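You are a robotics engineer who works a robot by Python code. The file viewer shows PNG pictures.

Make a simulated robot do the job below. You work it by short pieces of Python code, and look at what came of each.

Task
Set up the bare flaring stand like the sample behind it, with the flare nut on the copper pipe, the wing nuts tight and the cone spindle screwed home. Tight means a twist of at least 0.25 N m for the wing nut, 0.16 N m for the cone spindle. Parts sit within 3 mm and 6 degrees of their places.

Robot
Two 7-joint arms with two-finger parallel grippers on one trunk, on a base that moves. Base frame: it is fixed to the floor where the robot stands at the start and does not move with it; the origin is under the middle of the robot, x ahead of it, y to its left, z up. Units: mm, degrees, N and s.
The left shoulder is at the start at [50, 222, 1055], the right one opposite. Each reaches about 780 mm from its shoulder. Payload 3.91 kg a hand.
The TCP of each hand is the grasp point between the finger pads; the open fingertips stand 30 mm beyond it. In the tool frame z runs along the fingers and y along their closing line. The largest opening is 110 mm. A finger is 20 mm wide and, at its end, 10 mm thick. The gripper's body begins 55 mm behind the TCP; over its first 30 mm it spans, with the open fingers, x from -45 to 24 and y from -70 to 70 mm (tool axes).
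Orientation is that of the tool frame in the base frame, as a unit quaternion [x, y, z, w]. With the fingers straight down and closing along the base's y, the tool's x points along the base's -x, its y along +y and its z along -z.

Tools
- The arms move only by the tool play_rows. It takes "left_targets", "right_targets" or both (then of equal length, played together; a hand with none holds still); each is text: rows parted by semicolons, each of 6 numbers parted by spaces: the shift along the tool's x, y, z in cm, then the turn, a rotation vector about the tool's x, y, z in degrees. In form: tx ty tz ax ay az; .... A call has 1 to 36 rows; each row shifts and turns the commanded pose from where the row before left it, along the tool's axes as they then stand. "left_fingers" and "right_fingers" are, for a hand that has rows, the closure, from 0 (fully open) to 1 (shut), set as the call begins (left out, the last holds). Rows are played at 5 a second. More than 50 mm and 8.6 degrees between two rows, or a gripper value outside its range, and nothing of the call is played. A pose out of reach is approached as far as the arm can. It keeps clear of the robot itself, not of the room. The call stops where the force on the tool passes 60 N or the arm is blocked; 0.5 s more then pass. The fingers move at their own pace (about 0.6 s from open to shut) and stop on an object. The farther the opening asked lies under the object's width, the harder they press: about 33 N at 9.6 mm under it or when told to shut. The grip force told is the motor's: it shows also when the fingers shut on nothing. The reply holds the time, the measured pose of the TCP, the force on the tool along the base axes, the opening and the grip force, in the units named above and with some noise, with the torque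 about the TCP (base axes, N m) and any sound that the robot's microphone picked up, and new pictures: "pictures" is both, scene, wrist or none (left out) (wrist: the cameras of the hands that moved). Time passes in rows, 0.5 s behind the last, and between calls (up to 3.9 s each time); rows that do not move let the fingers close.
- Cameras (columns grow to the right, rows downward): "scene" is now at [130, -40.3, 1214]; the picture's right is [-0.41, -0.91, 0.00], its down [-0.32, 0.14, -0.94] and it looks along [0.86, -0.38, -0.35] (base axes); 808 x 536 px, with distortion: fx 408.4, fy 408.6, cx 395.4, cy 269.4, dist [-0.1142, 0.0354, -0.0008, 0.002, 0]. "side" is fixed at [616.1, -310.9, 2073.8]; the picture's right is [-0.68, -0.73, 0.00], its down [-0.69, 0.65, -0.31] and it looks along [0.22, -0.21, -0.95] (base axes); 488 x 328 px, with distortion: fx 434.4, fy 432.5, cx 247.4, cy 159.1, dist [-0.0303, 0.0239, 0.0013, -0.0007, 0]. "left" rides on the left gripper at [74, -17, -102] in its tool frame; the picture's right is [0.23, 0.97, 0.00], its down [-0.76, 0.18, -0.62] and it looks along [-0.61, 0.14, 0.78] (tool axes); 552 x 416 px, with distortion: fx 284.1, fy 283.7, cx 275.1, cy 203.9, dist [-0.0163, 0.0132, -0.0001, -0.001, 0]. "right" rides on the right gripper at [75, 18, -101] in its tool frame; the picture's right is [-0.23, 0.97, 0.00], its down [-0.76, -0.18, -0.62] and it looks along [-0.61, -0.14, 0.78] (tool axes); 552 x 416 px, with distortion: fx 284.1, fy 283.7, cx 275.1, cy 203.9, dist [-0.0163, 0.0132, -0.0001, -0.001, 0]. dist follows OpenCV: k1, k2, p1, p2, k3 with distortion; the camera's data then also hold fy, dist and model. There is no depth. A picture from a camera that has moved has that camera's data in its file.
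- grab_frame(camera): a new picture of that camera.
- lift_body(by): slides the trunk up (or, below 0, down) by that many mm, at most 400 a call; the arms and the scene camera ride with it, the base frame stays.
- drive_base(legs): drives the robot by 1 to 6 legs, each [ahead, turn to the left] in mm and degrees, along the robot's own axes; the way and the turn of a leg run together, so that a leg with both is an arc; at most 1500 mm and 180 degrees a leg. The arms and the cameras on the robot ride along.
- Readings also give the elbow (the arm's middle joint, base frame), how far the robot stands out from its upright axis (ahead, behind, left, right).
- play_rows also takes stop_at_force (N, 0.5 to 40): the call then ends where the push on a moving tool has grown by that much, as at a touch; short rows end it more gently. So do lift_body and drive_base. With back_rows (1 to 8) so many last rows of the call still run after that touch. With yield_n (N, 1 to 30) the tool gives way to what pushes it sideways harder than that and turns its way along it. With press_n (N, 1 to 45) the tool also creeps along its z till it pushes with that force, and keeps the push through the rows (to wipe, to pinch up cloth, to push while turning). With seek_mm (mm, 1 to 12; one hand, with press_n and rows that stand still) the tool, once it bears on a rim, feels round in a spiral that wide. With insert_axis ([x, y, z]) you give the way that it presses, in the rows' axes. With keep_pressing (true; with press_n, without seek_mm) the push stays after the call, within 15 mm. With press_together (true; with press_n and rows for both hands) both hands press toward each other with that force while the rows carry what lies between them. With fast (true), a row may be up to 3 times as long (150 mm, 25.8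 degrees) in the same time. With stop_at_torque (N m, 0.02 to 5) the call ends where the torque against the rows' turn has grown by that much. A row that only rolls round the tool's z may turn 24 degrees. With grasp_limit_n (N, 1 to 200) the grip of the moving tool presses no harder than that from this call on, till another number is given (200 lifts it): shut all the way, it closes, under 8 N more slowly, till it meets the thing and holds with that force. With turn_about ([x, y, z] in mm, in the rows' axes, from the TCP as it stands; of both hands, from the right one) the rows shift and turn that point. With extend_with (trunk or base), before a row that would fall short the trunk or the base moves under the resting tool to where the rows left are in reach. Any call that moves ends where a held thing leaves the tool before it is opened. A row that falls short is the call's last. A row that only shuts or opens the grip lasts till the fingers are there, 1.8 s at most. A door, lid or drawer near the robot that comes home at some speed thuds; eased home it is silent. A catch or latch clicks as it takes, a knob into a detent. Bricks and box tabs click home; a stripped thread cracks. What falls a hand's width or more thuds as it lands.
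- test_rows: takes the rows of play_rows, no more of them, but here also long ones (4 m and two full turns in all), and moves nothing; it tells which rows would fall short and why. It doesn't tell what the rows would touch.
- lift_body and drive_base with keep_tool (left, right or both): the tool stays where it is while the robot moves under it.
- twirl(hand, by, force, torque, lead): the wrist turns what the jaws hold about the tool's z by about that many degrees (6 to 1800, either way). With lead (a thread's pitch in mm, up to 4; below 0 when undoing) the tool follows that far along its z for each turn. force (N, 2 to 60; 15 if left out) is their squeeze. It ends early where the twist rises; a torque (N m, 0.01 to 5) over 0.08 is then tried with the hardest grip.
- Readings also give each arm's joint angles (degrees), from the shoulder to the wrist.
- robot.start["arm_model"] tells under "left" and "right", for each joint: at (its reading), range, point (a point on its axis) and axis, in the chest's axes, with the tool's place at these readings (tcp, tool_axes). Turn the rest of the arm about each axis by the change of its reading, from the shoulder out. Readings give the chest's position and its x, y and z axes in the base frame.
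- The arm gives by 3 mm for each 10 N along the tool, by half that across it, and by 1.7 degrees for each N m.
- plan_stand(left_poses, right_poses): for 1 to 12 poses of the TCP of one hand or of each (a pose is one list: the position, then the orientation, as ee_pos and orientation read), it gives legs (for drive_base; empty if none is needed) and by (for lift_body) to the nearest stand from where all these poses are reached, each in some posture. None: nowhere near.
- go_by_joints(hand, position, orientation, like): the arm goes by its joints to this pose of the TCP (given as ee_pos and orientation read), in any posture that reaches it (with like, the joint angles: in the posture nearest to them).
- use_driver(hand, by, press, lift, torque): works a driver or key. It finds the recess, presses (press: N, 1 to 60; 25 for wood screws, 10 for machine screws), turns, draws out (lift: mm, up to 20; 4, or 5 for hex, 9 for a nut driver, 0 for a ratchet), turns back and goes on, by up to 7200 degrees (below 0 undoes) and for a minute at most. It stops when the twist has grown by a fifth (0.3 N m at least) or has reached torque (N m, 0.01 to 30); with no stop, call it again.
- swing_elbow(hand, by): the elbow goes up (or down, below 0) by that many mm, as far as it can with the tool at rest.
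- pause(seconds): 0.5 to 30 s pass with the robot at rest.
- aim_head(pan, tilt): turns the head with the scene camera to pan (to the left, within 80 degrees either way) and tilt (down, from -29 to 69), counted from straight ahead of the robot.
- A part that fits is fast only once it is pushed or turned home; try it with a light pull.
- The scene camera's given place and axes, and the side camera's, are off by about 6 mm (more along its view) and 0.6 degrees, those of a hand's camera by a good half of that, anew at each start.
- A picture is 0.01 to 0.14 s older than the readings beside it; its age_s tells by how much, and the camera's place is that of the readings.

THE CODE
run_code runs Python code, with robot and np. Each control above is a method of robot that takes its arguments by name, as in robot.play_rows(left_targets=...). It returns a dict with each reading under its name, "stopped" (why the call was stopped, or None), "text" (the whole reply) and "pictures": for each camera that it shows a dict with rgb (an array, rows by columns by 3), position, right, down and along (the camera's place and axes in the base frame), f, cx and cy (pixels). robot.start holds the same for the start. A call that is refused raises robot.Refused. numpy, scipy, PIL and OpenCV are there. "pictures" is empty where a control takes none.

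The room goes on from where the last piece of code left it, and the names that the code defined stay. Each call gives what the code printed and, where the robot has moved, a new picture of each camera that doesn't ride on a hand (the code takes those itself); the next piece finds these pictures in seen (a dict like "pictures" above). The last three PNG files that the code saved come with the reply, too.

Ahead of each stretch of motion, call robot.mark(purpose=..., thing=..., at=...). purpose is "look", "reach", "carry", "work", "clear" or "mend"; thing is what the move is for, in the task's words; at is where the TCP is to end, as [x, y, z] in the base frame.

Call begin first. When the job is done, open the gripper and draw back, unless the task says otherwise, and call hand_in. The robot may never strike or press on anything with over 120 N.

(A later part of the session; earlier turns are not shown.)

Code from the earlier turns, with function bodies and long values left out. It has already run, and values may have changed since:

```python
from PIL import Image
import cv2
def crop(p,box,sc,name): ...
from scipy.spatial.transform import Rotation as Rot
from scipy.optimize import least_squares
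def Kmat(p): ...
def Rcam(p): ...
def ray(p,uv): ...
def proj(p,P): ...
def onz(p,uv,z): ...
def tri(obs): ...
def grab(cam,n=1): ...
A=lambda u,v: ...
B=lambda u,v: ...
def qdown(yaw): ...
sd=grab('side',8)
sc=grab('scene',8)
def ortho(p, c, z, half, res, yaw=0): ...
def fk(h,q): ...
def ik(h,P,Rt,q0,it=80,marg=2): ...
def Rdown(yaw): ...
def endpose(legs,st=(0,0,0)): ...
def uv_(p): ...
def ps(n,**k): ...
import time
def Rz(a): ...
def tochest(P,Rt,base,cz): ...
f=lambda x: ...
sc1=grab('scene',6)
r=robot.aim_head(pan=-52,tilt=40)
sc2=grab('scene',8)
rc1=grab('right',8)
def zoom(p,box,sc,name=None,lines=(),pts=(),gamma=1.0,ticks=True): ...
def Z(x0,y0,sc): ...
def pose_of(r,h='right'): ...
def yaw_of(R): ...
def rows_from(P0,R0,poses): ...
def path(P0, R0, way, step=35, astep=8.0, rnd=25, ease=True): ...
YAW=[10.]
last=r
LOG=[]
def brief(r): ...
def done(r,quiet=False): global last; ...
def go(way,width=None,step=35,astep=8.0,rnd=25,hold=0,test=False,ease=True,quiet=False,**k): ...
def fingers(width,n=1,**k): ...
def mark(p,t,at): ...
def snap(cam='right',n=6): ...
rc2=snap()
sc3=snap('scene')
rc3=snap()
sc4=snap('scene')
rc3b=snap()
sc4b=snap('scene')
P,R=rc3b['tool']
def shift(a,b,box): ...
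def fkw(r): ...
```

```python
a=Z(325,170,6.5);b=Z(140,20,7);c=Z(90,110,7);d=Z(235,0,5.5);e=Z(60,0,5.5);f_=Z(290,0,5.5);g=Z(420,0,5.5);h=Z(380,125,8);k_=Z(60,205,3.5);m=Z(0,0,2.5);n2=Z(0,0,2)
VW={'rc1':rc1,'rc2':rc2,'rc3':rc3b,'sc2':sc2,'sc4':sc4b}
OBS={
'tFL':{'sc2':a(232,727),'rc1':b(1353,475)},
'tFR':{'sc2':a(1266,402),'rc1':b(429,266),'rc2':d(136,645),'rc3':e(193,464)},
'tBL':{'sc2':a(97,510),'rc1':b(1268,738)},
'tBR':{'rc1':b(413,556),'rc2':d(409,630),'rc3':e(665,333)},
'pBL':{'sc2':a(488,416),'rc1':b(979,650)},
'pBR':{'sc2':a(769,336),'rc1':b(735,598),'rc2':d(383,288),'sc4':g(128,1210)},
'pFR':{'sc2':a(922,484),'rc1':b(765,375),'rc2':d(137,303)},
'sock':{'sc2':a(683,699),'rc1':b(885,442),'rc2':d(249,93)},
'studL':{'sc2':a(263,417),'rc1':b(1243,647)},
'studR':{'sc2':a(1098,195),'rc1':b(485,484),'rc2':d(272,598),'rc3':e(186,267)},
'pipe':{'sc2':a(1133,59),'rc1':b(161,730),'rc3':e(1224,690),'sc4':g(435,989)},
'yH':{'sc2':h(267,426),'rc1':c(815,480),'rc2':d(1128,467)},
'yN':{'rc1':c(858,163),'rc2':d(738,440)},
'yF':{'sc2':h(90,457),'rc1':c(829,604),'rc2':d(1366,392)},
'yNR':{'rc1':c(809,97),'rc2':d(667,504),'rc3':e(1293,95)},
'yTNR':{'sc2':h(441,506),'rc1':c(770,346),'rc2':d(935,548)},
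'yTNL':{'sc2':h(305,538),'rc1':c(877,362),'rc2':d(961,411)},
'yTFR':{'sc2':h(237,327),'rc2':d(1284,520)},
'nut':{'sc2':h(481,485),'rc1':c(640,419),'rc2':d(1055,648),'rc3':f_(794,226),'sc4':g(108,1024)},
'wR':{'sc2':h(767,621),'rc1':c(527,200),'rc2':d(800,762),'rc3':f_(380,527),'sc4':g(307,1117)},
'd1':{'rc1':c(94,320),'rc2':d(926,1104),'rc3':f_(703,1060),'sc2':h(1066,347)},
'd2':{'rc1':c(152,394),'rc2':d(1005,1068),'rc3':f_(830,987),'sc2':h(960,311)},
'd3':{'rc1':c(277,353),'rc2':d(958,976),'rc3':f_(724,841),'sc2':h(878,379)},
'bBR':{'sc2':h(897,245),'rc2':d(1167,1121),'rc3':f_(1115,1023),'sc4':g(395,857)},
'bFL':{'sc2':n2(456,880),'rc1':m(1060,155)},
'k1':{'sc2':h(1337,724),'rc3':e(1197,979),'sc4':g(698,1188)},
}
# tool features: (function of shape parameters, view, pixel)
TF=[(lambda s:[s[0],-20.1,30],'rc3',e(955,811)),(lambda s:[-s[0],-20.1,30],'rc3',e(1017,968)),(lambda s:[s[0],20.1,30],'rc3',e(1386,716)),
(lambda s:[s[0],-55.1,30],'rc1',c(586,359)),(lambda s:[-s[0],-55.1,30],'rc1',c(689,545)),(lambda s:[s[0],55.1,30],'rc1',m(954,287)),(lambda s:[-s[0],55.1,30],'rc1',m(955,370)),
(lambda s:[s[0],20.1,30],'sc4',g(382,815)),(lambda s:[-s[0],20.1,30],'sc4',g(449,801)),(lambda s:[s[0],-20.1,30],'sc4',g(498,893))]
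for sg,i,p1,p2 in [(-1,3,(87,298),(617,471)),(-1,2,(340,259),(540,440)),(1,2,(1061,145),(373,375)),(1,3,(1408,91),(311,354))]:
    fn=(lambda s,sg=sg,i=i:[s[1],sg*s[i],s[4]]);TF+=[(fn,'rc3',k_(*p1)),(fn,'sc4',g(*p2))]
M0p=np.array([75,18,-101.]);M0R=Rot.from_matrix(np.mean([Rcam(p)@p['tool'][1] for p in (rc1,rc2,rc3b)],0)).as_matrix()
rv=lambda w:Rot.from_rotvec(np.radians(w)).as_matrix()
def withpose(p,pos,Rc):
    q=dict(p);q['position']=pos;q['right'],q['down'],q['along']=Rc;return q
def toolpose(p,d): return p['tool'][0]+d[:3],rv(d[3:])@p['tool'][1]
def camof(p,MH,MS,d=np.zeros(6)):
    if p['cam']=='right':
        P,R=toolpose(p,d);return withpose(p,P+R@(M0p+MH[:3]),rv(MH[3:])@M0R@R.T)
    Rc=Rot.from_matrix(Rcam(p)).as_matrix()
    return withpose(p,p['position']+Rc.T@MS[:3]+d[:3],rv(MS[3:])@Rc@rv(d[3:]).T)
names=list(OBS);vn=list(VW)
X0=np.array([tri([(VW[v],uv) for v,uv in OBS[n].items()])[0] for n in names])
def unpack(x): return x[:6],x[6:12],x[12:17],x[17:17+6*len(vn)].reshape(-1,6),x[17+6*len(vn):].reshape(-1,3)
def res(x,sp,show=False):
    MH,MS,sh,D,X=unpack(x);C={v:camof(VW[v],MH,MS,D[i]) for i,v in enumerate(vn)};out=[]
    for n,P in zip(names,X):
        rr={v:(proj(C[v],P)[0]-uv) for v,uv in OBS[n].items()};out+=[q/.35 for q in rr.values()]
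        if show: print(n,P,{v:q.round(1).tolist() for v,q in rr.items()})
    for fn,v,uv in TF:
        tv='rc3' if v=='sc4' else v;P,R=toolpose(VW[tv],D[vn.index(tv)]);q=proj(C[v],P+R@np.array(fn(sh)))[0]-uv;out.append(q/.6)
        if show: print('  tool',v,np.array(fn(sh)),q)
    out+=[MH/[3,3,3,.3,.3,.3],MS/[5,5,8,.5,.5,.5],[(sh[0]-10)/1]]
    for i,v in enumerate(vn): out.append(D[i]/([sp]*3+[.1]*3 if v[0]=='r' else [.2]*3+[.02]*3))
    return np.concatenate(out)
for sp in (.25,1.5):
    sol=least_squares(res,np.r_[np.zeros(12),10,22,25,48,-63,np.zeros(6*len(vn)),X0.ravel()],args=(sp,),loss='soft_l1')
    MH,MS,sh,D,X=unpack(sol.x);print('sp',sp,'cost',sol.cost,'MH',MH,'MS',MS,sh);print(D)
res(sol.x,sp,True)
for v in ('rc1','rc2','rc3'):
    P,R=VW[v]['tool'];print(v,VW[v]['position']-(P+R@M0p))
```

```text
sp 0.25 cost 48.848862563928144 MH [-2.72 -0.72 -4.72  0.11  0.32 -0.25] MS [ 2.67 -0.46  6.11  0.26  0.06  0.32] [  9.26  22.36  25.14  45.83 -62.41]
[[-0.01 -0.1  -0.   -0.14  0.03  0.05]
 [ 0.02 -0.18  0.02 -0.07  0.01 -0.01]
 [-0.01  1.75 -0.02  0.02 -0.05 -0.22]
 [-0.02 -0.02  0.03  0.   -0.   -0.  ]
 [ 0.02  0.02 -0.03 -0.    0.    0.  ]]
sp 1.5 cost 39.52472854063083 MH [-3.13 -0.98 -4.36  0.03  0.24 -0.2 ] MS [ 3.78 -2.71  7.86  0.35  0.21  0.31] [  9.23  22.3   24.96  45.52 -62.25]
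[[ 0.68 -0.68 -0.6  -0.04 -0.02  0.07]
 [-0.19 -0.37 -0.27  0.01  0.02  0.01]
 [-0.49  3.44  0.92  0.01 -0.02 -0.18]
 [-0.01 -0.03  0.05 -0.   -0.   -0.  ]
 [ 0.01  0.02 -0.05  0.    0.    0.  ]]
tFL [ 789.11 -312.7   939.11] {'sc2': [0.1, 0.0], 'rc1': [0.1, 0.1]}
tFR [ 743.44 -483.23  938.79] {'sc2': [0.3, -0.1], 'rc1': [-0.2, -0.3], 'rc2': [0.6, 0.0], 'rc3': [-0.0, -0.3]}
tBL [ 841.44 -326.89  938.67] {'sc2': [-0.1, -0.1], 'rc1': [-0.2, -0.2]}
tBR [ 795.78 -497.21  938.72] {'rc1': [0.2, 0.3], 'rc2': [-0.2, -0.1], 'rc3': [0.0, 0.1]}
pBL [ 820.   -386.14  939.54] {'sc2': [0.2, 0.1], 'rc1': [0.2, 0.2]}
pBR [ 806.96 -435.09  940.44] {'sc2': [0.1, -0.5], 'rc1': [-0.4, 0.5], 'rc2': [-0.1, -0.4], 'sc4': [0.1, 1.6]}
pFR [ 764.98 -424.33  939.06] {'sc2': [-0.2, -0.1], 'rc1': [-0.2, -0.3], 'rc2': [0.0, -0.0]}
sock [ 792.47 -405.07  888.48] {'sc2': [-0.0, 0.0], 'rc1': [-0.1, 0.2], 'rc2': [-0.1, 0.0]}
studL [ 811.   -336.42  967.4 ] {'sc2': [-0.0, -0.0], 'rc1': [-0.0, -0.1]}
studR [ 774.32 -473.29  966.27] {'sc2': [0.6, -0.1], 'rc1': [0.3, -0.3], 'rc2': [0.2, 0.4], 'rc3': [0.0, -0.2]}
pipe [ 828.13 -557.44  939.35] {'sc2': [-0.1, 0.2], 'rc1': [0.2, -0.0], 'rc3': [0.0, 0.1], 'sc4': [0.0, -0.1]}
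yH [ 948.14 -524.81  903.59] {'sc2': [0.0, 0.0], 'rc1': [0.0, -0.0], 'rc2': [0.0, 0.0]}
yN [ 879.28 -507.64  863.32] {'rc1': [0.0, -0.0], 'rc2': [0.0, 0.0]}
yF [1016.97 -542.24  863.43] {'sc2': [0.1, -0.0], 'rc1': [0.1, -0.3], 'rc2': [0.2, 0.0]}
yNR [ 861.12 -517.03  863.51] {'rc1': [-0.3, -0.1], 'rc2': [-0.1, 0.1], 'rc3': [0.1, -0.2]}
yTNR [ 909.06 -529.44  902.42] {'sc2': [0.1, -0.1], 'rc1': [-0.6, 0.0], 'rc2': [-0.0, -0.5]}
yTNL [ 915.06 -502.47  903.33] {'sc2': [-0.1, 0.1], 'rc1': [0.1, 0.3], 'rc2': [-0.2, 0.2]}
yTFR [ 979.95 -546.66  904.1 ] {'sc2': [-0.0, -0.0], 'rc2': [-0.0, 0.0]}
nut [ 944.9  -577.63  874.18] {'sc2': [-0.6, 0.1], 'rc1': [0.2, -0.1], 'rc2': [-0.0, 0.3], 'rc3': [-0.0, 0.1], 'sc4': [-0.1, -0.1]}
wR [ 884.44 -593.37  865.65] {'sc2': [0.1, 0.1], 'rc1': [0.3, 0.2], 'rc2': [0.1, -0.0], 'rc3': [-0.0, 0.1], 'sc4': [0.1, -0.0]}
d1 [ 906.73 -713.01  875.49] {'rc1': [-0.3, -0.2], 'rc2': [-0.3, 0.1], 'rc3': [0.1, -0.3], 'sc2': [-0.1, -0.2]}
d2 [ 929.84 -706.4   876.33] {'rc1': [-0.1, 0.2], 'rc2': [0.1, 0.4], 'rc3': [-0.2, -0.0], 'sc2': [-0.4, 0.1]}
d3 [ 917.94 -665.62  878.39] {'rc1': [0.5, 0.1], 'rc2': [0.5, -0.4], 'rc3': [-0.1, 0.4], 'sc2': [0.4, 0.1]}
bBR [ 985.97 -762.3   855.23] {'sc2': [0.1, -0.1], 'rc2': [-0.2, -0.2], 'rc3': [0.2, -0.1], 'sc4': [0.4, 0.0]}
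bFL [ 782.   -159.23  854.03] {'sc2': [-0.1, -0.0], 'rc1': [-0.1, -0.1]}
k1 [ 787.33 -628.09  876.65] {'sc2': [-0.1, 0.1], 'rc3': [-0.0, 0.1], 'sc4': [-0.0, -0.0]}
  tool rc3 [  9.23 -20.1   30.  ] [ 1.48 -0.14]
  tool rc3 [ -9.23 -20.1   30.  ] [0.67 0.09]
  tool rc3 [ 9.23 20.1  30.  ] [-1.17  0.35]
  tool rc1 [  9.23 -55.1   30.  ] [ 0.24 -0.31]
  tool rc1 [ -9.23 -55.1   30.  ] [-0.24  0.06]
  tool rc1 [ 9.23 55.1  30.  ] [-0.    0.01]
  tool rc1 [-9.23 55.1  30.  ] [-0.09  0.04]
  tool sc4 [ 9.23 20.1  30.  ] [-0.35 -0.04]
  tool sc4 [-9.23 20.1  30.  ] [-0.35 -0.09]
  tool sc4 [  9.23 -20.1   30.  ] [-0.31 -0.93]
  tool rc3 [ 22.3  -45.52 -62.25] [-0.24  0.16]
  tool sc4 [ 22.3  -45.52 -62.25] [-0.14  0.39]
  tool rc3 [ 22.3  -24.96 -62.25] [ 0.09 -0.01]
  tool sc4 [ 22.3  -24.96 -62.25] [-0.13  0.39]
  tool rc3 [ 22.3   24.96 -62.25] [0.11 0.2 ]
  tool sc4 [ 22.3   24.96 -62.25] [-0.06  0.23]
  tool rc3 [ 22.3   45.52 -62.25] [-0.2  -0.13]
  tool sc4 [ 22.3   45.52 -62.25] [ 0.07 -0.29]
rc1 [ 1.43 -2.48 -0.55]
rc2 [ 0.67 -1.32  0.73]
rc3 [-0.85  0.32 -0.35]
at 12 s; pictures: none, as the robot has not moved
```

```python
from scipy.spatial import cKDTree
from scipy.ndimage import map_coordinates,gaussian_filter
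class Geo:
    def __init__(s,cam=None): s.E=[];s.S=[];s.cam=cam;s.P=np.zeros(3);s.R=np.eye(3);s.use=True
    def at(s,P,R): s.P=np.array(P,float);s.R=R;return s
    def add(s,pts,tan,use): s.E.append((pts@s.R.T+s.P,tan@s.R.T,use and s.use))
    def line(s,a,b,n=10,use=True):
        a=np.array(a,float);b=np.array(b,float);t=(np.arange(n)[:,None]+.5)/n;s.add(a+(b-a)*t,np.tile((b-a)/np.linalg.norm(b-a),(n,1)),use)
    def circ(s,c,r,n=24,use=True,a0=0,a1=360):
        t=np.radians(a0+(a1-a0)*(np.arange(n)+.5)/n);s.add(np.array(c)+r*np.c_[np.cos(t),np.sin(t),0*t],np.c_[-np.sin(t),np.cos(t),0*t],use)
    def solid(s,poly,z0,z1): s.S.append((np.array(poly,float),z0,z1,s.P,s.R))
    def prism(s,poly,z0,z1,ns,nz=3,top=True,bot=True,ver=True):
        for i,(p,q) in enumerate(zip(poly,poly[1:]+poly[:1])):
            n=ns[i%len(ns)];s.line([*p,z1],[*q,z1],n,top);s.line([*p,z0],[*q,z0],n,bot);s.line([*p,z0],[*p,z1],nz,ver)
        s.solid(poly,z0,z1)
    def box(s,x0,x1,y0,y1,z0,z1,ns=(10,10),**k): s.prism([(x0,y0),(x1,y0),(x1,y1),(x0,y1)],z0,z1,ns,**k)
    def sbox(s,x0,x1,y0,y1,z0,z1): s.solid([(x0,y0),(x1,y0),(x1,y1),(x0,y1)],z0,z1)
    def cyl(s,x,y,r,z0,z1,n=24,nz=8,top=True,bot=True,sil=True):
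        s.circ([x,y,z1],r,n,top);s.circ([x,y,z0],r,n,bot)
        c=s.R.T@(s.cam-s.P)-[x,y,0];a=np.arctan2(c[1],c[0]);b=np.arccos(min(1,r/np.hypot(c[0],c[1])))
        for t in (a+b,a-b): s.line([x+r*np.cos(t),y+r*np.sin(t),z0],[x+r*np.cos(t),y+r*np.sin(t),z1],nz,sil)
        t=np.arange(16)*np.pi/8;s.solid(np.c_[x+r*np.cos(t),y+r*np.sin(t)],z0,z1)
    def pts(s): return np.vstack([e[0] for e in s.E])
def hidden(X,cam,S,grow=-.15):
    H=np.zeros(len(X),bool)
    for poly,z0,z1,P,R in S:
        x=(X-P)@R;c=(cam-P)@R;ed=np.roll(poly,-1,0)-poly;N=np.c_[ed[:,1],-ed[:,0],0*ed[:,0]];N/=np.linalg.norm(N,axis=1)[:,None]
        dd=np.r_[(N[:,:2]*poly).sum(1),z1,-z0]+grow;N=np.vstack([N,[0,0,1],[0,0,-1]])
        f0=x@N.T-dd;df=(c-x)@N.T;df[np.abs(df)<1e-9]=1e-9;t=-f0/df
        H|=np.maximum(np.where(df<0,t,-9).max(1),0)<np.minimum(np.where(df>0,t,9).min(1),1)
    return H
PAR=dict(z0=854.8,sx=792.5,sy=-405,sa=74.9,tL=88.4,tW=27,tH=84.2,tT=16,bL=88.4,bW=35,bH=10,pL=25.3,pW=21.7,pD=12,hR=16.5,kR=14.7,kr=6.8,kH=33.6,sD=71,sR=4,sH=112,
 mx=970,my=-427,ma=-15,
 yx=948.1,yy=-524.9,ya=-14.1,yL=86,yW=13.5,yF=8.3,yB=36.7,yH=48.7,yT=14,yI=28.7,yr=8,yh=4.6,
 dL=21.2,dW=24.5,dH=22,dRx=912,dRy=-692,dRa=-163.5,dLx=818,dLy=-244,dLa=-155.7,b1x=810,b1y=-622,b1a=75,b2x=713,b2y=-658,b2a=75,
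 nx=944.9,ny=-577.6,na=0,nA=12,nH=19.5,nr=6.9,px=828.1,py=-557.4,pr=6.35,pH=84.6,ptx=0,pty=0,
 fa=9.3,fo=.7,fz=30)
for i in range(6): PAR['MH%d'%i]=MH[i];PAR['MS%d'%i]=MS[i]
def g_stand(G,p,pre='s'):
    G.at([p[pre+'x'],p[pre+'y'],p['z0']],Rz(p[pre+'a']))
    G.box(-p['tL'],p['tL'],-p['tW'],p['tW'],p['tH']-p['tT'],p['tH'],(70,22),nz=5)
    G.box(-p['bL'],p['bL'],-p['bW'],p['bW'],0,p['bH'],(70,26),bot=False,ver=False)
    q=[(-p['pL'],-p['pW']),(p['pL'],-p['pW']),(p['pL'],p['pW']),(-p['pL'],p['pW'])]
    for u,v in zip(q,q[1:]+q[:1]): G.line([*u,p['tH']],[*v,p['tH']],18,pre=='s')
    for sg in (-1,1):
        G.sbox(sg*60-16,sg*60+16,-17,17,10,70);G.cyl(sg*p['sD'],0,p['sR'],p['tH'],p['sH'],14,8,top=False,bot=pre=='s',sil=pre=='s')
    G.cyl(0,0,p['kR'],p['bH'],p['kH'],30,6);G.circ([0,0,p['kH']],p['kr'],20,pre=='s')
def yoke_geo(G,p):
    for sg in (-1,1):
        x0,x1=sorted([sg*p['yB'],sg*p['yL']]);G.box(x0,x1,-p['yW'],p['yW'],0,p['yF'],(20,12),nz=2);G.circ([sg*p['sD'],0,p['yF']],p['yh'],16)
        x0,x1=sorted([sg*p['yB'],sg*p['yI']]);G.sbox(x0,x1,-p['yW'],p['yW'],0,p['yH'])
        for w in (-1,1): G.line([sg*p['yB'],w*p['yW'],p['yF']],[sg*p['yB'],w*p['yW'],p['yH']],14);G.line([sg*p['yI'],w*p['yW'],0],[sg*p['yI'],w*p['yW'],p['yH']-p['yT']],12)
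        G.line([-p['yB'],sg*p['yW'],p['yH']],[p['yB'],sg*p['yW'],p['yH']],30);G.line([sg*p['yB'],-p['yW'],p['yH']],[sg*p['yB'],p['yW'],p['yH']],12)
        G.line([-p['yI'],sg*p['yW'],p['yH']-p['yT']],[p['yI'],sg*p['yW'],p['yH']-p['yT']],24)
    G.sbox(-p['yB'],p['yB'],-p['yW'],p['yW'],p['yH']-p['yT'],p['yH']);G.circ([0,0,p['yH']],p['yr'],24)
def die_geo(G,p):  # origin under the block's middle, x toward the groove
    w,l,hh=p['dW']/2,p['dL'],p['dH'];G.sbox(-w,w,-l,l,0,hh)
    for z in (0,hh):
        G.line([-w,-l,z],[-w,l,z],18)
        for sg in (-1,1): G.line([-w,sg*l,z],[w,sg*l,z],11);G.line([w,sg*l,z],[w,sg*9,z],6)
    for x in (-w,w):
        for y in (-l,l): G.line([x,y,0],[x,y,hh],8)
def nut_geo(G,p):
    r=p['nA']/np.cos(np.pi/6);G.prism([(r*np.cos(t),r*np.sin(t)) for t in np.arange(6)*np.pi/3],0,p['nH'],(7,),nz=7);G.circ([0,0,p['nH']],p['nr'],24)
def pipe_geo(G,p,bot=True): G.cyl(0,0,p['pr'],-p['pH'],0,24,28,bot=bot)
def lying(fn,pre): return lambda G,p:fn(G.at([p[pre+'x'],p[pre+'y'],p['z0']],Rz(p[pre+'a'])),p)
def g_sample(G,p):
    g_stand(G,p,'m');G.at([p['mx'],p['my'],p['z0']+p['tH']],Rz(p['ma']));yoke_geo(G,p);G.sbox(-26,26,-23,23,0,12);G.sbox(-10,10,-10,10,0,70);G.sbox(-30,30,-11,11,64,88)
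    for sg in (-1,1): G.sbox(sg*71-20,sg*71+20,-12,12,8,30)
def g_pipe(G,p):
    pipe_geo(G.at([p['px'],p['py'],p['z0']+p['pH']],rv([p['ptx'],p['pty'],0])),p,False);G.at([p['px'],p['py'],p['z0']],np.eye(3));G.cyl(0,0,14.5,0,17,top=False,bot=False,sil=False)
OBJ=dict(stand=g_stand,sample=g_sample,yoke=lying(yoke_geo,'y'),dR=lying(die_geo,'dR'),dL=lying(die_geo,'dL'),b1=lying(die_geo,'b1'),b2=lying(die_geo,'b2'),nut=lying(nut_geo,'n'),pipe=g_pipe)
def hand_solids(P,R,w):
    G=Geo().at(P,R)
    for sg in (-1,1):
        y0,y1=sorted([sg*w/2,sg*(w/2+11)]);G.sbox(-10,10,y0,y1,0,30);y0,y1=sorted([sg*w/2,sg*(w/2+15)]);G.sbox(-11,11,y0,y1,-55,1)
    G.sbox(-25,24,-70,70,-115,-54);return G.S
VIEWS={}
def addview(n,p,objs,tv=None):
    p['objs']=list(objs);p['tv']=n if p['cam']=='right' else tv;VIEWS[n]=p
    p['sm']=gaussian_filter(p['rgb'].astype(np.float32),(.6,.6,0) if p['cam']=='scene' else (.4,.4,0))
    for i in range(6): PAR['%s_%d'%(n,i)]=0.
vec=lambda p,pre,n=6:np.array([p[pre+str(i)] for i in range(n)])
def cam(n,p=None):
    p=p or PAR;return camof(VIEWS[n],vec(p,'MH'),vec(p,'MS'),vec(p,n+'_'))
def tool(n,p=None):
    p=p or PAR;return toolpose(VIEWS[n],vec(p,n+'_'))
def geo(n,o,p,C):
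    G=Geo(C['position']);G.view=n;OBJ[o](G,p);return G
def measure(n,rad=2.5,thr=5,sep=2.8):
    v=VIEWS[n];C=cam(n);Gs={o:geo(n,o,PAR,C) for o in v['objs']};S=sum((G.S for G in Gs.values()),[])
    HS=hand_solids(*tool(v['tv']),VIEWS[v['tv']]['w']) if v['tv'] else []
    X=[];T=[];ob=[];ei=[];us=[];ix=[];k=0
    for o,G in Gs.items():
        j=0
        for pts,tan,use in G.E: X.append(pts);T.append(tan);ob+=[o]*len(pts);ei+=[k]*len(pts);us+=[use]*len(pts);ix+=list(range(j,j+len(pts)));j+=len(pts);k+=1
    X=np.vstack(X);T=np.vstack(T);ob,ei,us,ix=map(np.array,(ob,ei,us,ix))
    cc=(X-C['position'])@Rcam(C).T;uv=proj(C,X);H,W=v['rgb'].shape[:2]
    ok=(cc[:,2]>20)&(np.hypot(cc[:,0],cc[:,1])<1.4*cc[:,2])&(uv[:,0]>4)&(uv[:,1]>4)&(uv[:,0]<W-5)&(uv[:,1]<H-5)
    ok[ok]=~hidden(X[ok],C['position'],S)&~hidden(X[ok],C['position'],HS,1.3 if v['cam']=='right' else 2.5)
    X,T,ob,ei,us,ix,uv=[q[ok] for q in (X,T,ob,ei,us,ix,uv)]
    t=proj(C,X+T*.1)-uv;t/=np.linalg.norm(t,axis=1)[:,None];N=np.c_[-t[:,1],t[:,0]]
    pr=cKDTree(uv).query_pairs(sep,output_type='ndarray');pr=pr[ei[pr[:,0]]!=ei[pr[:,1]]];us=us.copy();us[pr.ravel()]=False
    ss=np.arange(-rad-.5,rad+.51,.25);prof=0
    for o_ in (-.7,0,.7):
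        Q=uv[:,None]+N[:,None]*ss[None,:,None]+t[:,None]*o_
        prof=prof+np.stack([map_coordinates(v['sm'][...,c],[Q[...,1],Q[...,0]],order=3,mode='nearest') for c in range(3)],-1)/3
    gm=np.linalg.norm(prof[:,2:]-prof[:,:-2],axis=2)*2;s2=ss[1:-1]
    pk=np.zeros_like(gm,bool);pk[:,1:-1]=(gm[:,1:-1]>gm[:,:-2])&(gm[:,1:-1]>=gm[:,2:])
    scv=gm*pk*np.exp(-.5*(s2/rad)**2);j=scv.argmax(1).clip(1,len(s2)-2);r_=np.arange(len(j));g0,g1,g2=gm[r_,j-1],gm[r_,j],gm[r_,j+1]
    off=s2[j]+.25*.5*(g0-g2)/np.minimum(g0-2*g1+g2,-1e-6);us&=(scv[r_,j]>0)&(g1>thr)
    v['meas']={o:(ix[q],(uv+N*off[:,None])[q],N[q],np.clip(g1[q]/25,.3,1)) for o in Gs for q in [us&(ob==o)] if q.any()};v['vis']=uv
def vres(n,p,objs=None):
    C=cam(n,p);return {o:((proj(C,geo(n,o,p,C).pts()[ix])-uv)*N).sum(1)*w/.6 for o,(ix,uv,N,w) in VIEWS[n]['meas'].items() if objs is None or o in objs}
class Spy(dict):
    def __getitem__(s,k): s.seen.add(k);return dict.__getitem__(s,k)
def fit(views,free,rads=(4,2.5,1.5),extra=None,show=True,**mk):
    # free: name -> sigma (about the present value) or (mean, sigma)
    K=list(free);mu=np.array([free[k][0] if isinstance(free[k],tuple) else PAR[k] for k in K],float);sg=np.array([free[k][1] if isinstance(free[k],tuple) else free[k] for k in K],float)
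    for rad in rads:
        blocks=[]
        for n in views:
            measure(n,rad,**mk)
            for o in VIEWS[n]['meas']: blocks.append((lambda p,n=n,o=o:vres(n,p,[o])[o],True))
        if extra: blocks.append((extra,False))
        for it in range(2):
            x=np.array([PAR[k] for k in K],float);Js=[]
            for fn,rob in blocks:
                sp=Spy(PAR);sp.seen=set();r0=fn(sp);J=np.zeros((len(r0),len(K)))
                for i,k in enumerate(K):
                    if k in sp.seen: q=dict(PAR);q[k]+=.01;J[:,i]=(fn(q)-r0)/.01
                Js.append((r0,J,np.full(len(r0),rob)))
            r0=np.concatenate([j[0] for j in Js]);J=np.vstack([j[1] for j in Js]);rob=np.concatenate([j[2] for j in Js]);dx=np.zeros(len(K))
            for _ in range(8):
                w=np.where(rob,1/(1+((r0+J@dx)/(.5*rad))**2),1);Hs=J.T@(J*w[:,None])+np.diag(1/sg**2);dx=-np.linalg.solve(Hs,J.T@(w*r0)+(x-mu)/sg**2)
            for k,v_ in zip(K,x+dx): PAR[k]=float(v_)
    sd_=np.sqrt(np.diag(np.linalg.inv(Hs)))
    if show:
        print('; '.join('%s %.2f(%.2f)'%(k,PAR[k],s_) for k,s_ in zip(K,sd_)))
        for n in views: print(n,{o:(len(q),round(float(np.median(np.abs(q))*.6),2)) for o,q in vres(n,PAR).items()})
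def vfree(n,sp=None,sa=None):
    h=VIEWS[n]['cam']=='right';return {'%s_%d'%(n,i):(0.,(sp or (1.5 if h else .3)) if i<3 else (sa or (.12 if h else .03))) for i in range(6)}
def show(n,box,sc,name=None,gamma=.8):
    v=VIEWS[n];a=zoom(v,box,sc,gamma=gamma);T=lambda uv:((uv-np.array(box[:2])+.5)*sc-.5).round().astype(int)
    old=v.get('meas');measure(n,1.5)
    for u in T(v['vis']): cv2.circle(a,tuple(map(int,u)),1,(255,0,255),-1)
    if old: v['meas']=old
    if name: Image.fromarray(a).save(name)
    return a
ALL=list(OBJ)
for n,p in [('rc1',rc1),('rc2',rc2),('rc3',rc3b),('sc2',sc2),('sc4',sc4b),('sc1',sc1),('sc0',sc)]:
    addview(n,p,[o for o in ALL if not(o=='b2' and n=='sc2')],'rc3' if n=='sc4' else None)
    if n in vn:
        for i in range(6): PAR['%s_%d'%(n,i)]=D[vn.index(n)][i]
C=cam('rc3');q_=[onz(C,f_(*u),874.3) for u in [(822,107),(900,165),(868,277),(765,336),(693,288),(713,174)]];print([round(np.degrees(np.arctan2(u[1]-PAR['ny'],u[0]-PAR['nx']))%60) for u in q_],np.mean(q_,0),np.linalg.norm(q_[0]-q_[3]))
print(np.mean([onz(C,f_(*u),876.8) for u in [(703,1060),(724,841)]],0))
C=cam('rc1');print([np.mean([onz(C,m(*u),876.8) for u in us],0) for us in [[(881,228),(961,230)],[(307,214),(353,284)],[(174,31),(237,126)]]])
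C=cam('sc2');z_=Z(295,95,9);q_=[onz(C,z_(*u),939) for u in [(107,488),(545,1010),(935,903)]];print(q_,(q_[0]+q_[2])/2)
```

```text
[7, 3, 5, 4, 5, 7] [ 944.71 -577.56  874.3 ] 26.83164397602176
[ 912.38 -689.28  876.8 ]
[array([ 816.05, -245.71,  876.8 ]), array([ 810.43, -622.16,  876.8 ]), array([ 714.64, -656.99,  876.8 ])]
[array([1063.54, -424.5 ,  939.  ]), array([ 891.61, -383.24,  939.  ]), array([ 879.59, -436.71,  939.  ])] [ 971.57 -430.6   939.  ]
at 12 s; pictures: none, as the robot has not moved
```

```python
PAR.update(na=5,nA=11.7,dRx=912.4,dRy=-689.3,dRa=-166,dLx=816,dLy=-245.7,b1x=810.4,b1y=-622.2,b2x=714.6,b2y=-657,mx=971.5,my=-430.6,ma=-13.4,s1=22.3,s2=25,s3=45.5,s4=-62.2)
def toolres(p):
    out=[]
    for i,(fn,v,uv) in enumerate(TF):
        x=np.array(fn([p['fa'],p['s1'],p['s2'],p['s3'],p['s4']]),float)
        if i<10: x[1]+=np.sign(x[1])*p['fo']
        P,R=tool('rc3' if v=='sc4' else v,p);out.append((proj(cam(v,p),P+R@x)[0]-uv)/.4)
    return np.concatenate(out)
MFREE={**{'MH%d'%i:(0.,3. if i<3 else .3) for i in range(6)},**{'MS%d'%i:(0.,6. if i<3 else .5) for i in range(6)}}
F=dict(MFREE)
for k in 'z0 sx sy sa tL tW tH tT bL bW bH pL pW kR kr kH sD sR mx my ma yx yy ya yL yW yF yB yH yT yI yr yh dL dW dH dRx dRy dRa dLx dLy dLa b1x b1y b1a b2x b2y b2a nx ny na nA nH nr px py pr pH ptx pty fa fo s1 s2 s3 s4'.split(): F[k]=3.
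vs=['rc1','rc2','rc3','sc2','sc4','sc1','sc0']
for n in vs: F.update(vfree(n))
F.update(vfree('sc0',2,.15));F.update(vfree('sc1',.5,.1))
t=time.time();fit(vs,F,(4,3,2,1.5),toolres);print(time.time()-t)
show('sc2',(250,90,640,390),4,'a.png');show('rc2',(235,0,510,215),5.5,'b.png');show('rc1',(60,0,400,215),4.5,'c.png');
```

```text
MH0 -1.64(0.28); MH1 -0.73(0.15); MH2 -6.70(0.37); MH3 0.10(0.08); MH4 0.21(0.06); MH5 -0.22(0.05); MS0 2.69(0.78); MS1 -0.63(0.82); MS2 3.44(0.78); MS3 0.24(0.04); MS4 0.18(0.07); MS5 0.24(0.06); z0 853.26(0.98); sx 792.43(0.58); sy -404.06(0.59); sa 74.79(0.09); tL 89.42(0.17); tW 27.67(0.06); tH 85.30(0.22); tT 17.57(0.08); bL 89.05(0.17); bW 39.16(0.09); bH 11.58(0.15); pL 26.10(0.08); pW 22.26(0.08); kR 13.60(0.10); kr 6.41(0.16); kH 33.62(0.22); sD 71.68(0.15); sR 3.80(0.06); mx 972.91(0.74); my -429.49(0.66); ma -13.72(0.09); yx 949.36(0.74); yy -525.26(0.70); ya -14.24(0.10); yL 87.56(0.32); yW 13.89(0.04); yF 8.77(0.13); yB 37.76(0.13); yH 49.80(0.13); yT 13.41(0.15); yI 29.93(0.23); yr 8.02(0.10); yh 4.26(0.12); dL 21.02(0.08); dW 24.28(0.11); dH 22.81(0.12); dRx 913.86(0.79); dRy -691.41(0.87); dRa -165.65(0.35); dLx 817.51(0.65); dLy -242.44(0.64); dLa -154.11(0.33); b1x 810.24(0.67); b1y -623.47(0.75); b1a 74.78(0.35); b2x 712.80(0.68); b2y -659.17(0.80); b2a 74.94(0.49); nx 946.00(0.76); ny -578.46(0.75); na 5.58(0.80); nA 11.91(0.10); nH 20.09(0.37); nr 6.51(0.08); px 827.88(0.65); py -558.09(0.69); pr 6.01(0.06); pH 85.79(0.32); ptx -0.25(0.35); pty -0.28(0.23); fa 9.42(0.09); fo 0.97(0.13); s1 22.90(0.27); s2 25.37(0.13); s3 46.27(0.22); s4 -63.93(0.32); rc1_0 0.48(0.65); rc1_1 0.25(0.67); rc1_2 0.79(0.82); rc1_3 0.00(0.07); rc1_4 0.01(0.09); rc1_5 0.04(0.07); rc2_0 -1.01(0.62); rc2_1 0.15(0.64); rc2_2 0.49(0.81); rc2_3 0.01(0.08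); rc2_4 -0.01(0.07); rc2_5 0.01(0.07); rc3_0 -0.75(0.64); rc3_1 2.39(0.68); rc3_2 0.34(0.83); rc3_3 -0.00(0.08); rc3_4 -0.01(0.08); rc3_5 -0.13(0.07); sc2_0 0.03(0.23); sc2_1 -0.05(0.22); sc2_2 0.09(0.23); sc2_3 0.00(0.02); sc2_4 -0.00(0.02); sc2_5 -0.00(0.02); sc4_0 0.08(0.23); sc4_1 -0.06(0.22); sc4_2 0.01(0.23); sc4_3 -0.00(0.02); sc4_4 0.00(0.02); sc4_5 0.00(0.02); sc1_0 -0.39(0.41); sc1_1 0.11(0.38); sc1_2 -0.42(0.35); sc1_3 -0.03(0.04); sc1_4 -0.03(0.04); sc1_5 -0.00(0.03); sc0_0 1.54(1.12); sc0_1 -0.60(1.06); sc0_2 0.09(0.83); sc0_3 0.04(0.06); sc0_4 0.01(0.06); sc0_5 -0.01(0.07)
rc1 {'stand': (304, 0.2), 'sample': (123, 0.22), 'yoke': (113, 0.15), 'dR': (42, 0.26), 'dL': (36, 0.25), 'b1': (50, 0.19), 'b2': (54, 0.18), 'nut': (7, 0.48), 'pipe': (33, 0.42)}
rc2 {'stand': (216, 0.24), 'sample': (43, 0.23), 'yoke': (224, 0.17), 'dR': (30, 0.13), 'b2': (42, 0.21), 'nut': (48, 0.11), 'pipe': (12, 0.28)}
rc3 {'stand': (91, 0.38), 'yoke': (12, 0.1), 'dR': (58, 0.13), 'b1': (46, 0.11), 'b2': (17, 0.05), 'nut': (68, 0.08), 'pipe': (46, 0.23)}
sc2 {'stand': (453, 0.11), 'sample': (355, 0.15), 'yoke': (149, 0.09), 'dR': (31, 0.12), 'dL': (58, 0.19), 'b1': (61, 0.08), 'nut': (7, 0.1), 'pipe': (12, 0.17)}
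sc4 {'stand': (454, 0.12), 'sample': (355, 0.16), 'yoke': (149, 0.1), 'dR': (31, 0.1), 'dL': (58, 0.17), 'b1': (61, 0.06), 'b2': (59, 0.17), 'nut': (7, 0.12), 'pipe': (12, 0.14)}
sc1 {'stand': (379, 0.16), 'sample': (411, 0.17), 'yoke': (174, 0.11), 'dR': (50, 0.15), 'dL': (20, 0.38), 'b1': (64, 0.12), 'nut': (9, 0.04), 'pipe': (27, 0.17)}
sc0 {'stand': (224, 0.16), 'sample': (126, 0.11), 'yoke': (29, 0.18), 'dR': (19, 0.2), 'dL': (29, 0.2), 'b1': (29, 0.1), 'b2': (36, 0.13), 'pipe': (29, 0.1)}
13.008549213409424
at 12 s; pictures: a.png, b.png, c.png
```

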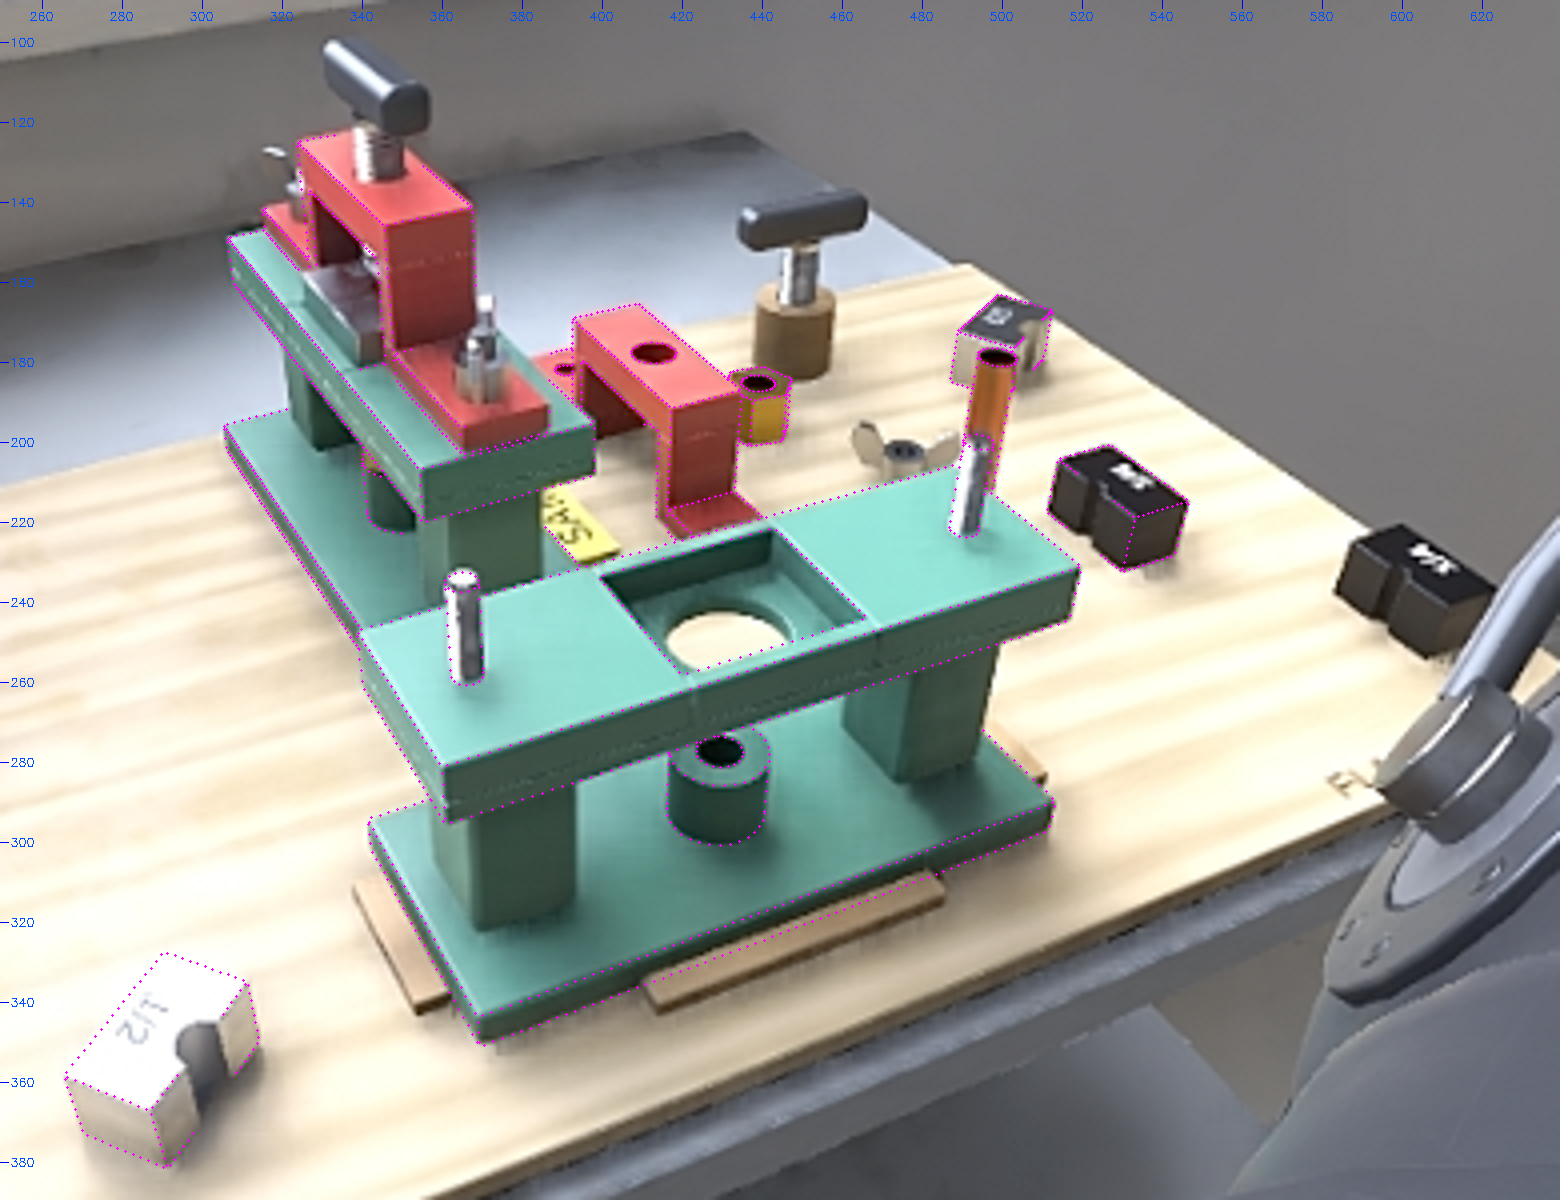

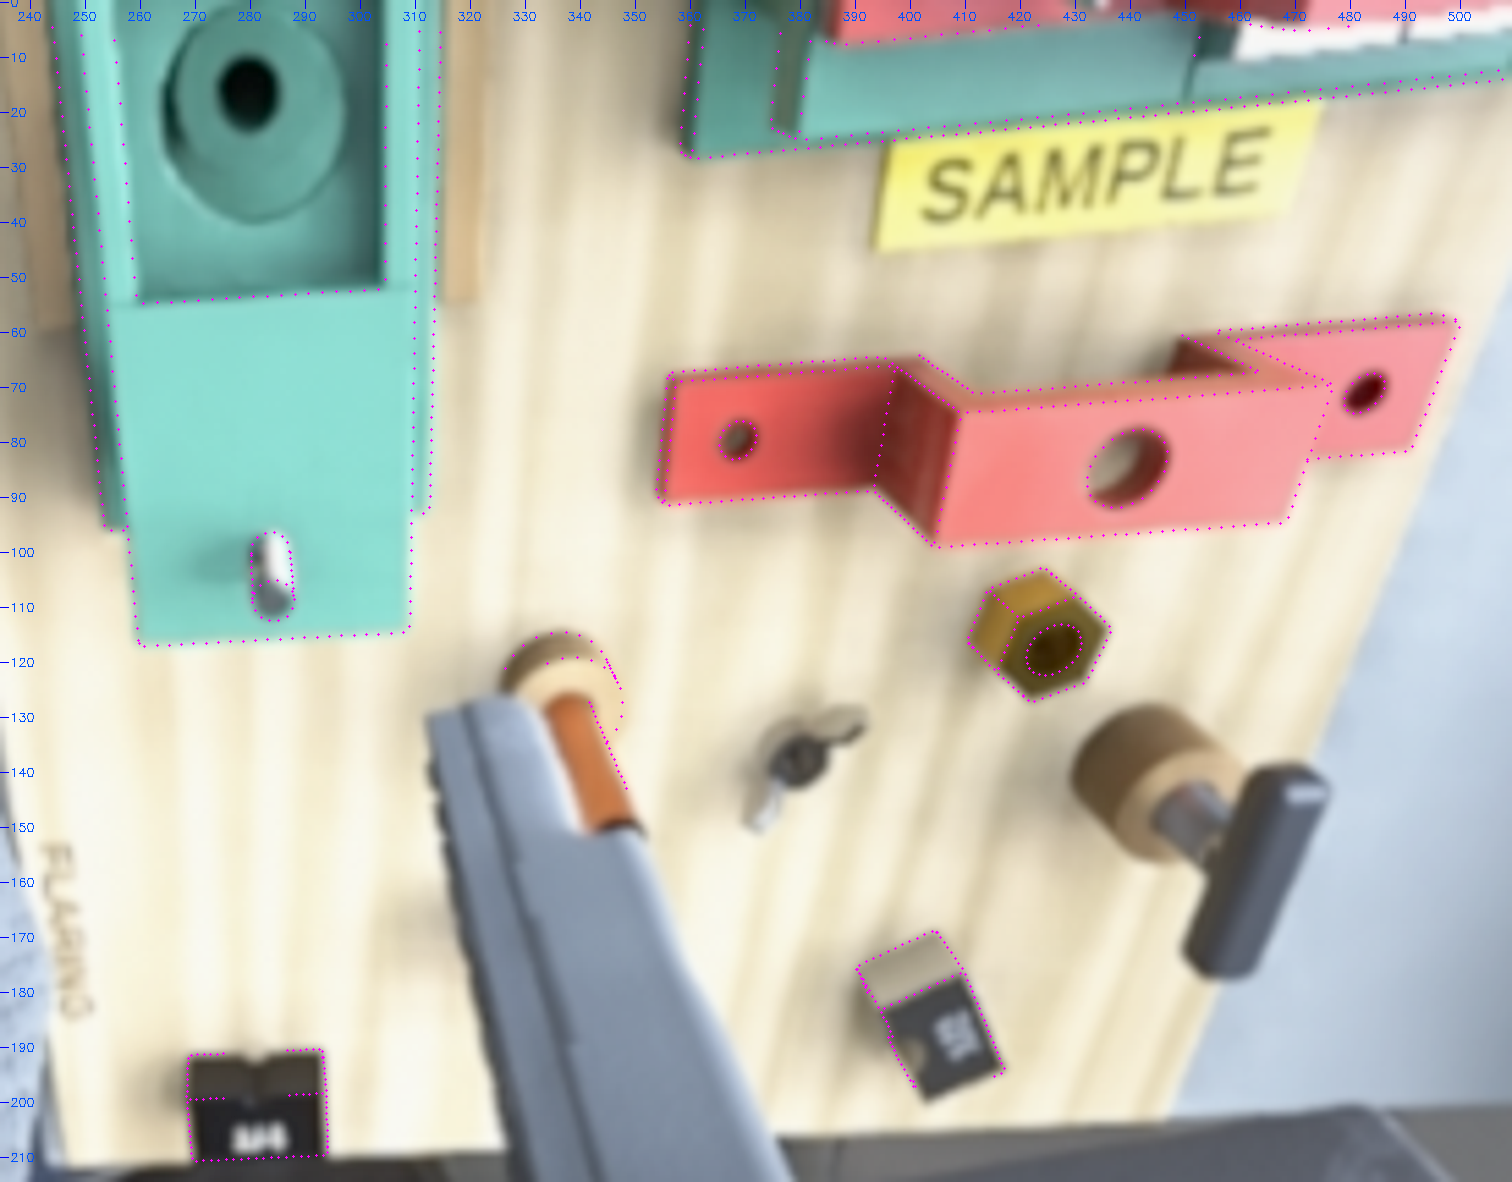

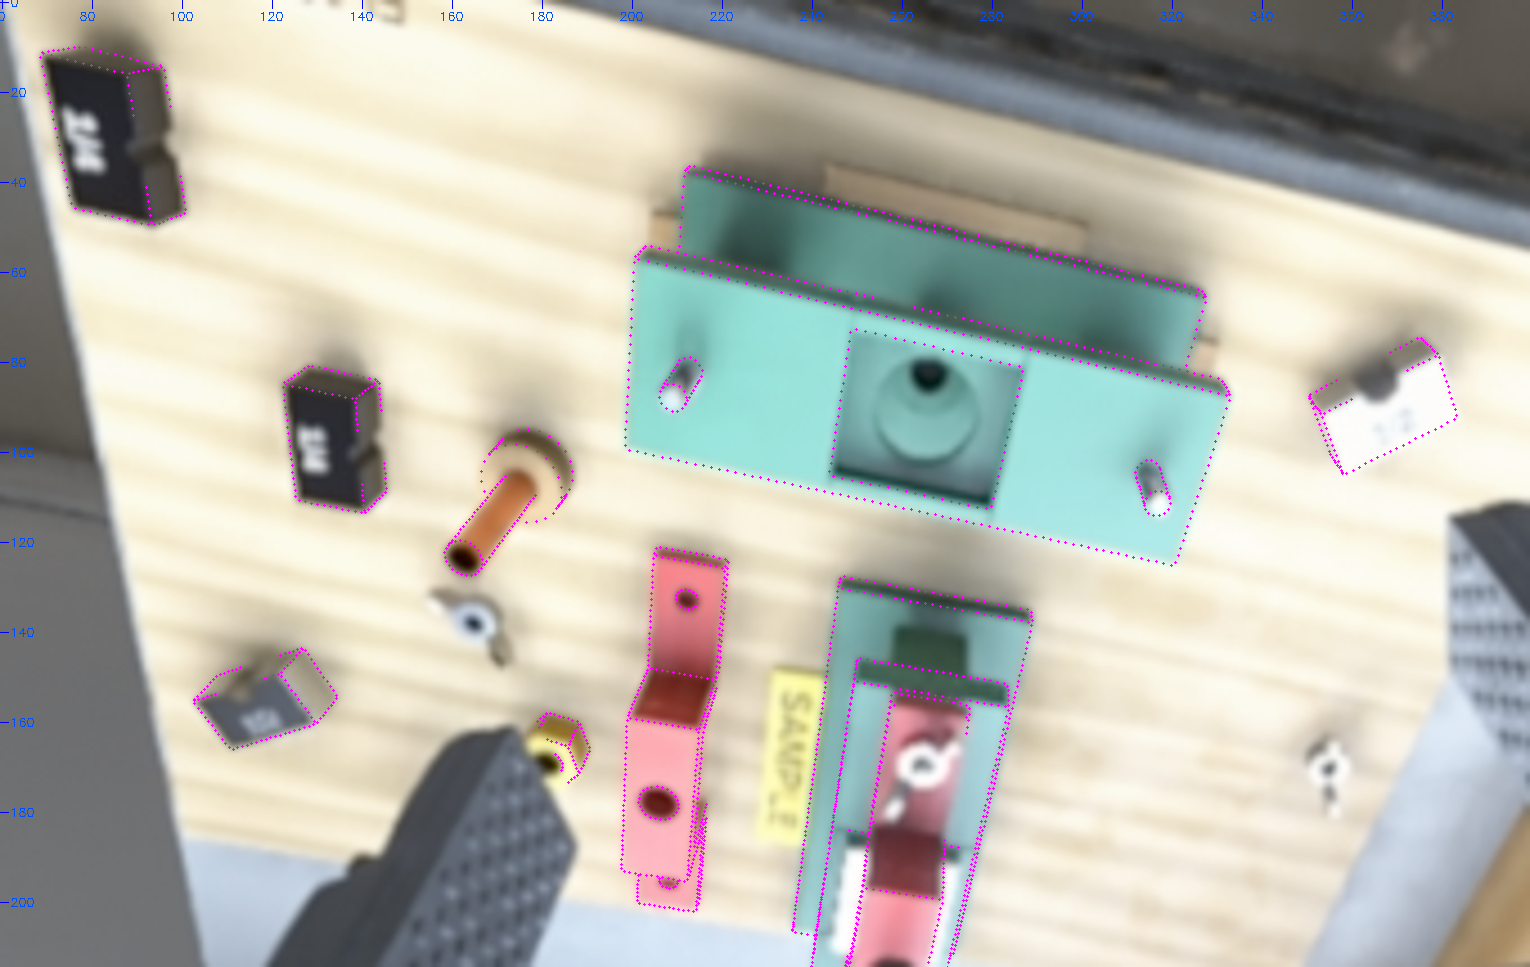

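```python
def relin(gm):
    global GM;GM=gm
    for p in VIEWS.values(): p['sm']=lin(p)
def lin(p): return gaussian_filter((255*(p['rgb']/255.)**GM).astype(np.float32),(.6,.6,0) if p['cam']=='scene' else (.4,.4,0))
_add=addview
def addview(n,p,objs,tv=None): _add(n,p,objs,tv);p['sm']=lin(p)
relin(1.8)
fit(vs,F,(1.5,1.5),toolres,show=False,thr=3)
print({k:round(PAR[k],2) for k in F if not k.startswith('sc')})
OFF=vec(PAR,'rc3_',3)
tgt=np.array([PAR['px'],PAR['py'],PAR['z0']+PAR['pH']-16+30])-OFF
mark('reach','copper pipe',tgt)
go([(tgt+[0,0,30],-104.7),(tgt,None)],step=20)
NV=[4]
def look(objs,free={},sobjs=None,rads=(4,2.5,1.5),show_=True,fitit=True,**k):
    global OFF,RN,SN
    NV[0]+=1;RN,SN='rc%d'%NV[0],'sc%d'%NV[0]
    addview(RN,snap(),objs);addview(SN,snap('scene'),sobjs or objs,RN)
    for i in range(3): PAR['%s_%d'%(RN,i)]=OFF[i]
    if fitit: refit(free,rads,show_,**k)
def refit(free={},rads=(3,2,1.5),show_=True,**k):
    global OFF
    fit([RN,SN],{**vfree(RN),**vfree(SN),**free},rads,show=False,thr=3,**k);OFF=vec(PAR,RN+'_',3)
    if show_:
        print(RN,'off',vec(PAR,RN+'_'),'scene',vec(PAR,SN+'_',3),'true TCP',tool(RN)[0],{k:round(PAR[k],2) for k in free})
        for n in (RN,SN): print('   ',n,{o:(len(q),round(float(np.median(np.abs(q))*.6),2)) for o,q in vres(n,PAR).items()})
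look(ALL)
print('pipe top in tool',tool(RN)[1].T@(np.array([PAR['px'],PAR['py'],PAR['z0']+PAR['pH']])-tool(RN)[0]))
show(RN,(0,0,552,260),2.8,'a.png');show(SN,(420,60,600,250),5,'b.png');
```

```text
{'MH0': -1.53, 'MH1': -0.67, 'MH2': -6.85, 'MH3': 0.11, 'MH4': 0.22, 'MH5': -0.21, 'MS0': 2.45, 'MS1': -0.31, 'MS2': 3.23, 'MS3': 0.21, 'MS4': 0.17, 'MS5': 0.24, 'z0': 852.8, 'sx': 792.83, 'sy': -404.31, 'sa': 74.77, 'tL': 89.61, 'tW': 27.64, 'tH': 85.33, 'tT': 17.75, 'bL': 89.19, 'bW': 39.16, 'bH': 11.59, 'pL': 26.27, 'pW': 22.47, 'kR': 13.76, 'kr': 6.67, 'kH': 33.66, 'sD': 71.85, 'sR': 3.77, 'mx': 973.65, 'my': -429.85, 'ma': -13.75, 'yx': 949.88, 'yy': -525.67, 'ya': -14.26, 'yL': 87.74, 'yW': 13.96, 'yF': 8.84, 'yB': 37.81, 'yH': 49.96, 'yT': 13.16, 'yI': 29.96, 'yr': 8.31, 'yh': 4.64, 'dL': 21.25, 'dW': 24.79, 'dH': 22.98, 'dRx': 914.25, 'dRy': -691.9, 'dRa': -165.62, 'dLx': 818.09, 'dLy': -242.4, 'dLa': -154.0, 'b1x': 810.5, 'b1y': -623.97, 'b1a': 74.85, 'b2x': 712.98, 'b2y': -659.56, 'b2a': 74.62, 'nx': 946.35, 'ny': -578.73, 'na': 5.63, 'nA': 12.01, 'nH': 20.31, 'nr': 6.73, 'px': 828.17, 'py': -558.44, 'pr': 6.22, 'pH': 85.96, 'ptx': -0.32, 'pty': -0.3, 'fa': 9.43, 'fo': 1.02, 's1': 22.9, 's2': 25.43, 's3': 46.37, 's4': -64.0, 'rc1_0': 0.47, 'rc1_1': 0.01, 'rc1_2': 0.49, 'rc1_3': 0.02, 'rc1_4': -0.02, 'rc1_5': 0.04, 'rc2_0': -0.73, 'rc2_1': -0.13, 'rc2_2': 0.17, 'rc2_3': 0.01, 'rc2_4': -0.02, 'rc2_5': 0.0, 'rc3_0': -0.45, 'rc3_1': 2.0, 'rc3_2': 0.15, 'rc3_3': 0.03, 'rc3_4': 0.02, 'rc3_5': -0.11}
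t 13.3 P [ 828.1 -558.   951.5] yaw -105.11 tilt [0.18 0.14] F [-0.2, 0.0, -0.3] T [0.02, 0.01, 0.01] w 40.2 gf 0.1 
   q [29.6, 120.2, -37.1, 106.3, -65.6, 79.5, -67.2] chest [459.1, -101.7, 1055.3] stop None
   | right joints allow a turn about the tool's z of: [260.0, -110.0]
rc5 off [-0.72  0.23  0.56 -0.06 -0.01 -0.04] scene [ 0.05 -0.05  0.04] true TCP [ 827.38 -557.77  952.06] {}
    rc5 {'stand': (91, 0.3), 'yoke': (39, 0.26), 'dR': (23, 0.12), 'b1': (45, 0.08), 'nut': (77, 0.1), 'pipe': (49, 0.27)}
    sc5 {'stand': (454, 0.13), 'sample': (356, 0.19), 'yoke': (149, 0.09), 'dR': (2, 0.11), 'dL': (64, 0.16), 'b1': (57, 0.07), 'b2': (59, 0.1), 'nut': (7, 0.2), 'pipe': (9, 0.15)}
pipe top in tool [-0.47  0.9  13.3 ]
at 13 s; pictures: scene, side, a.png, b.png
```

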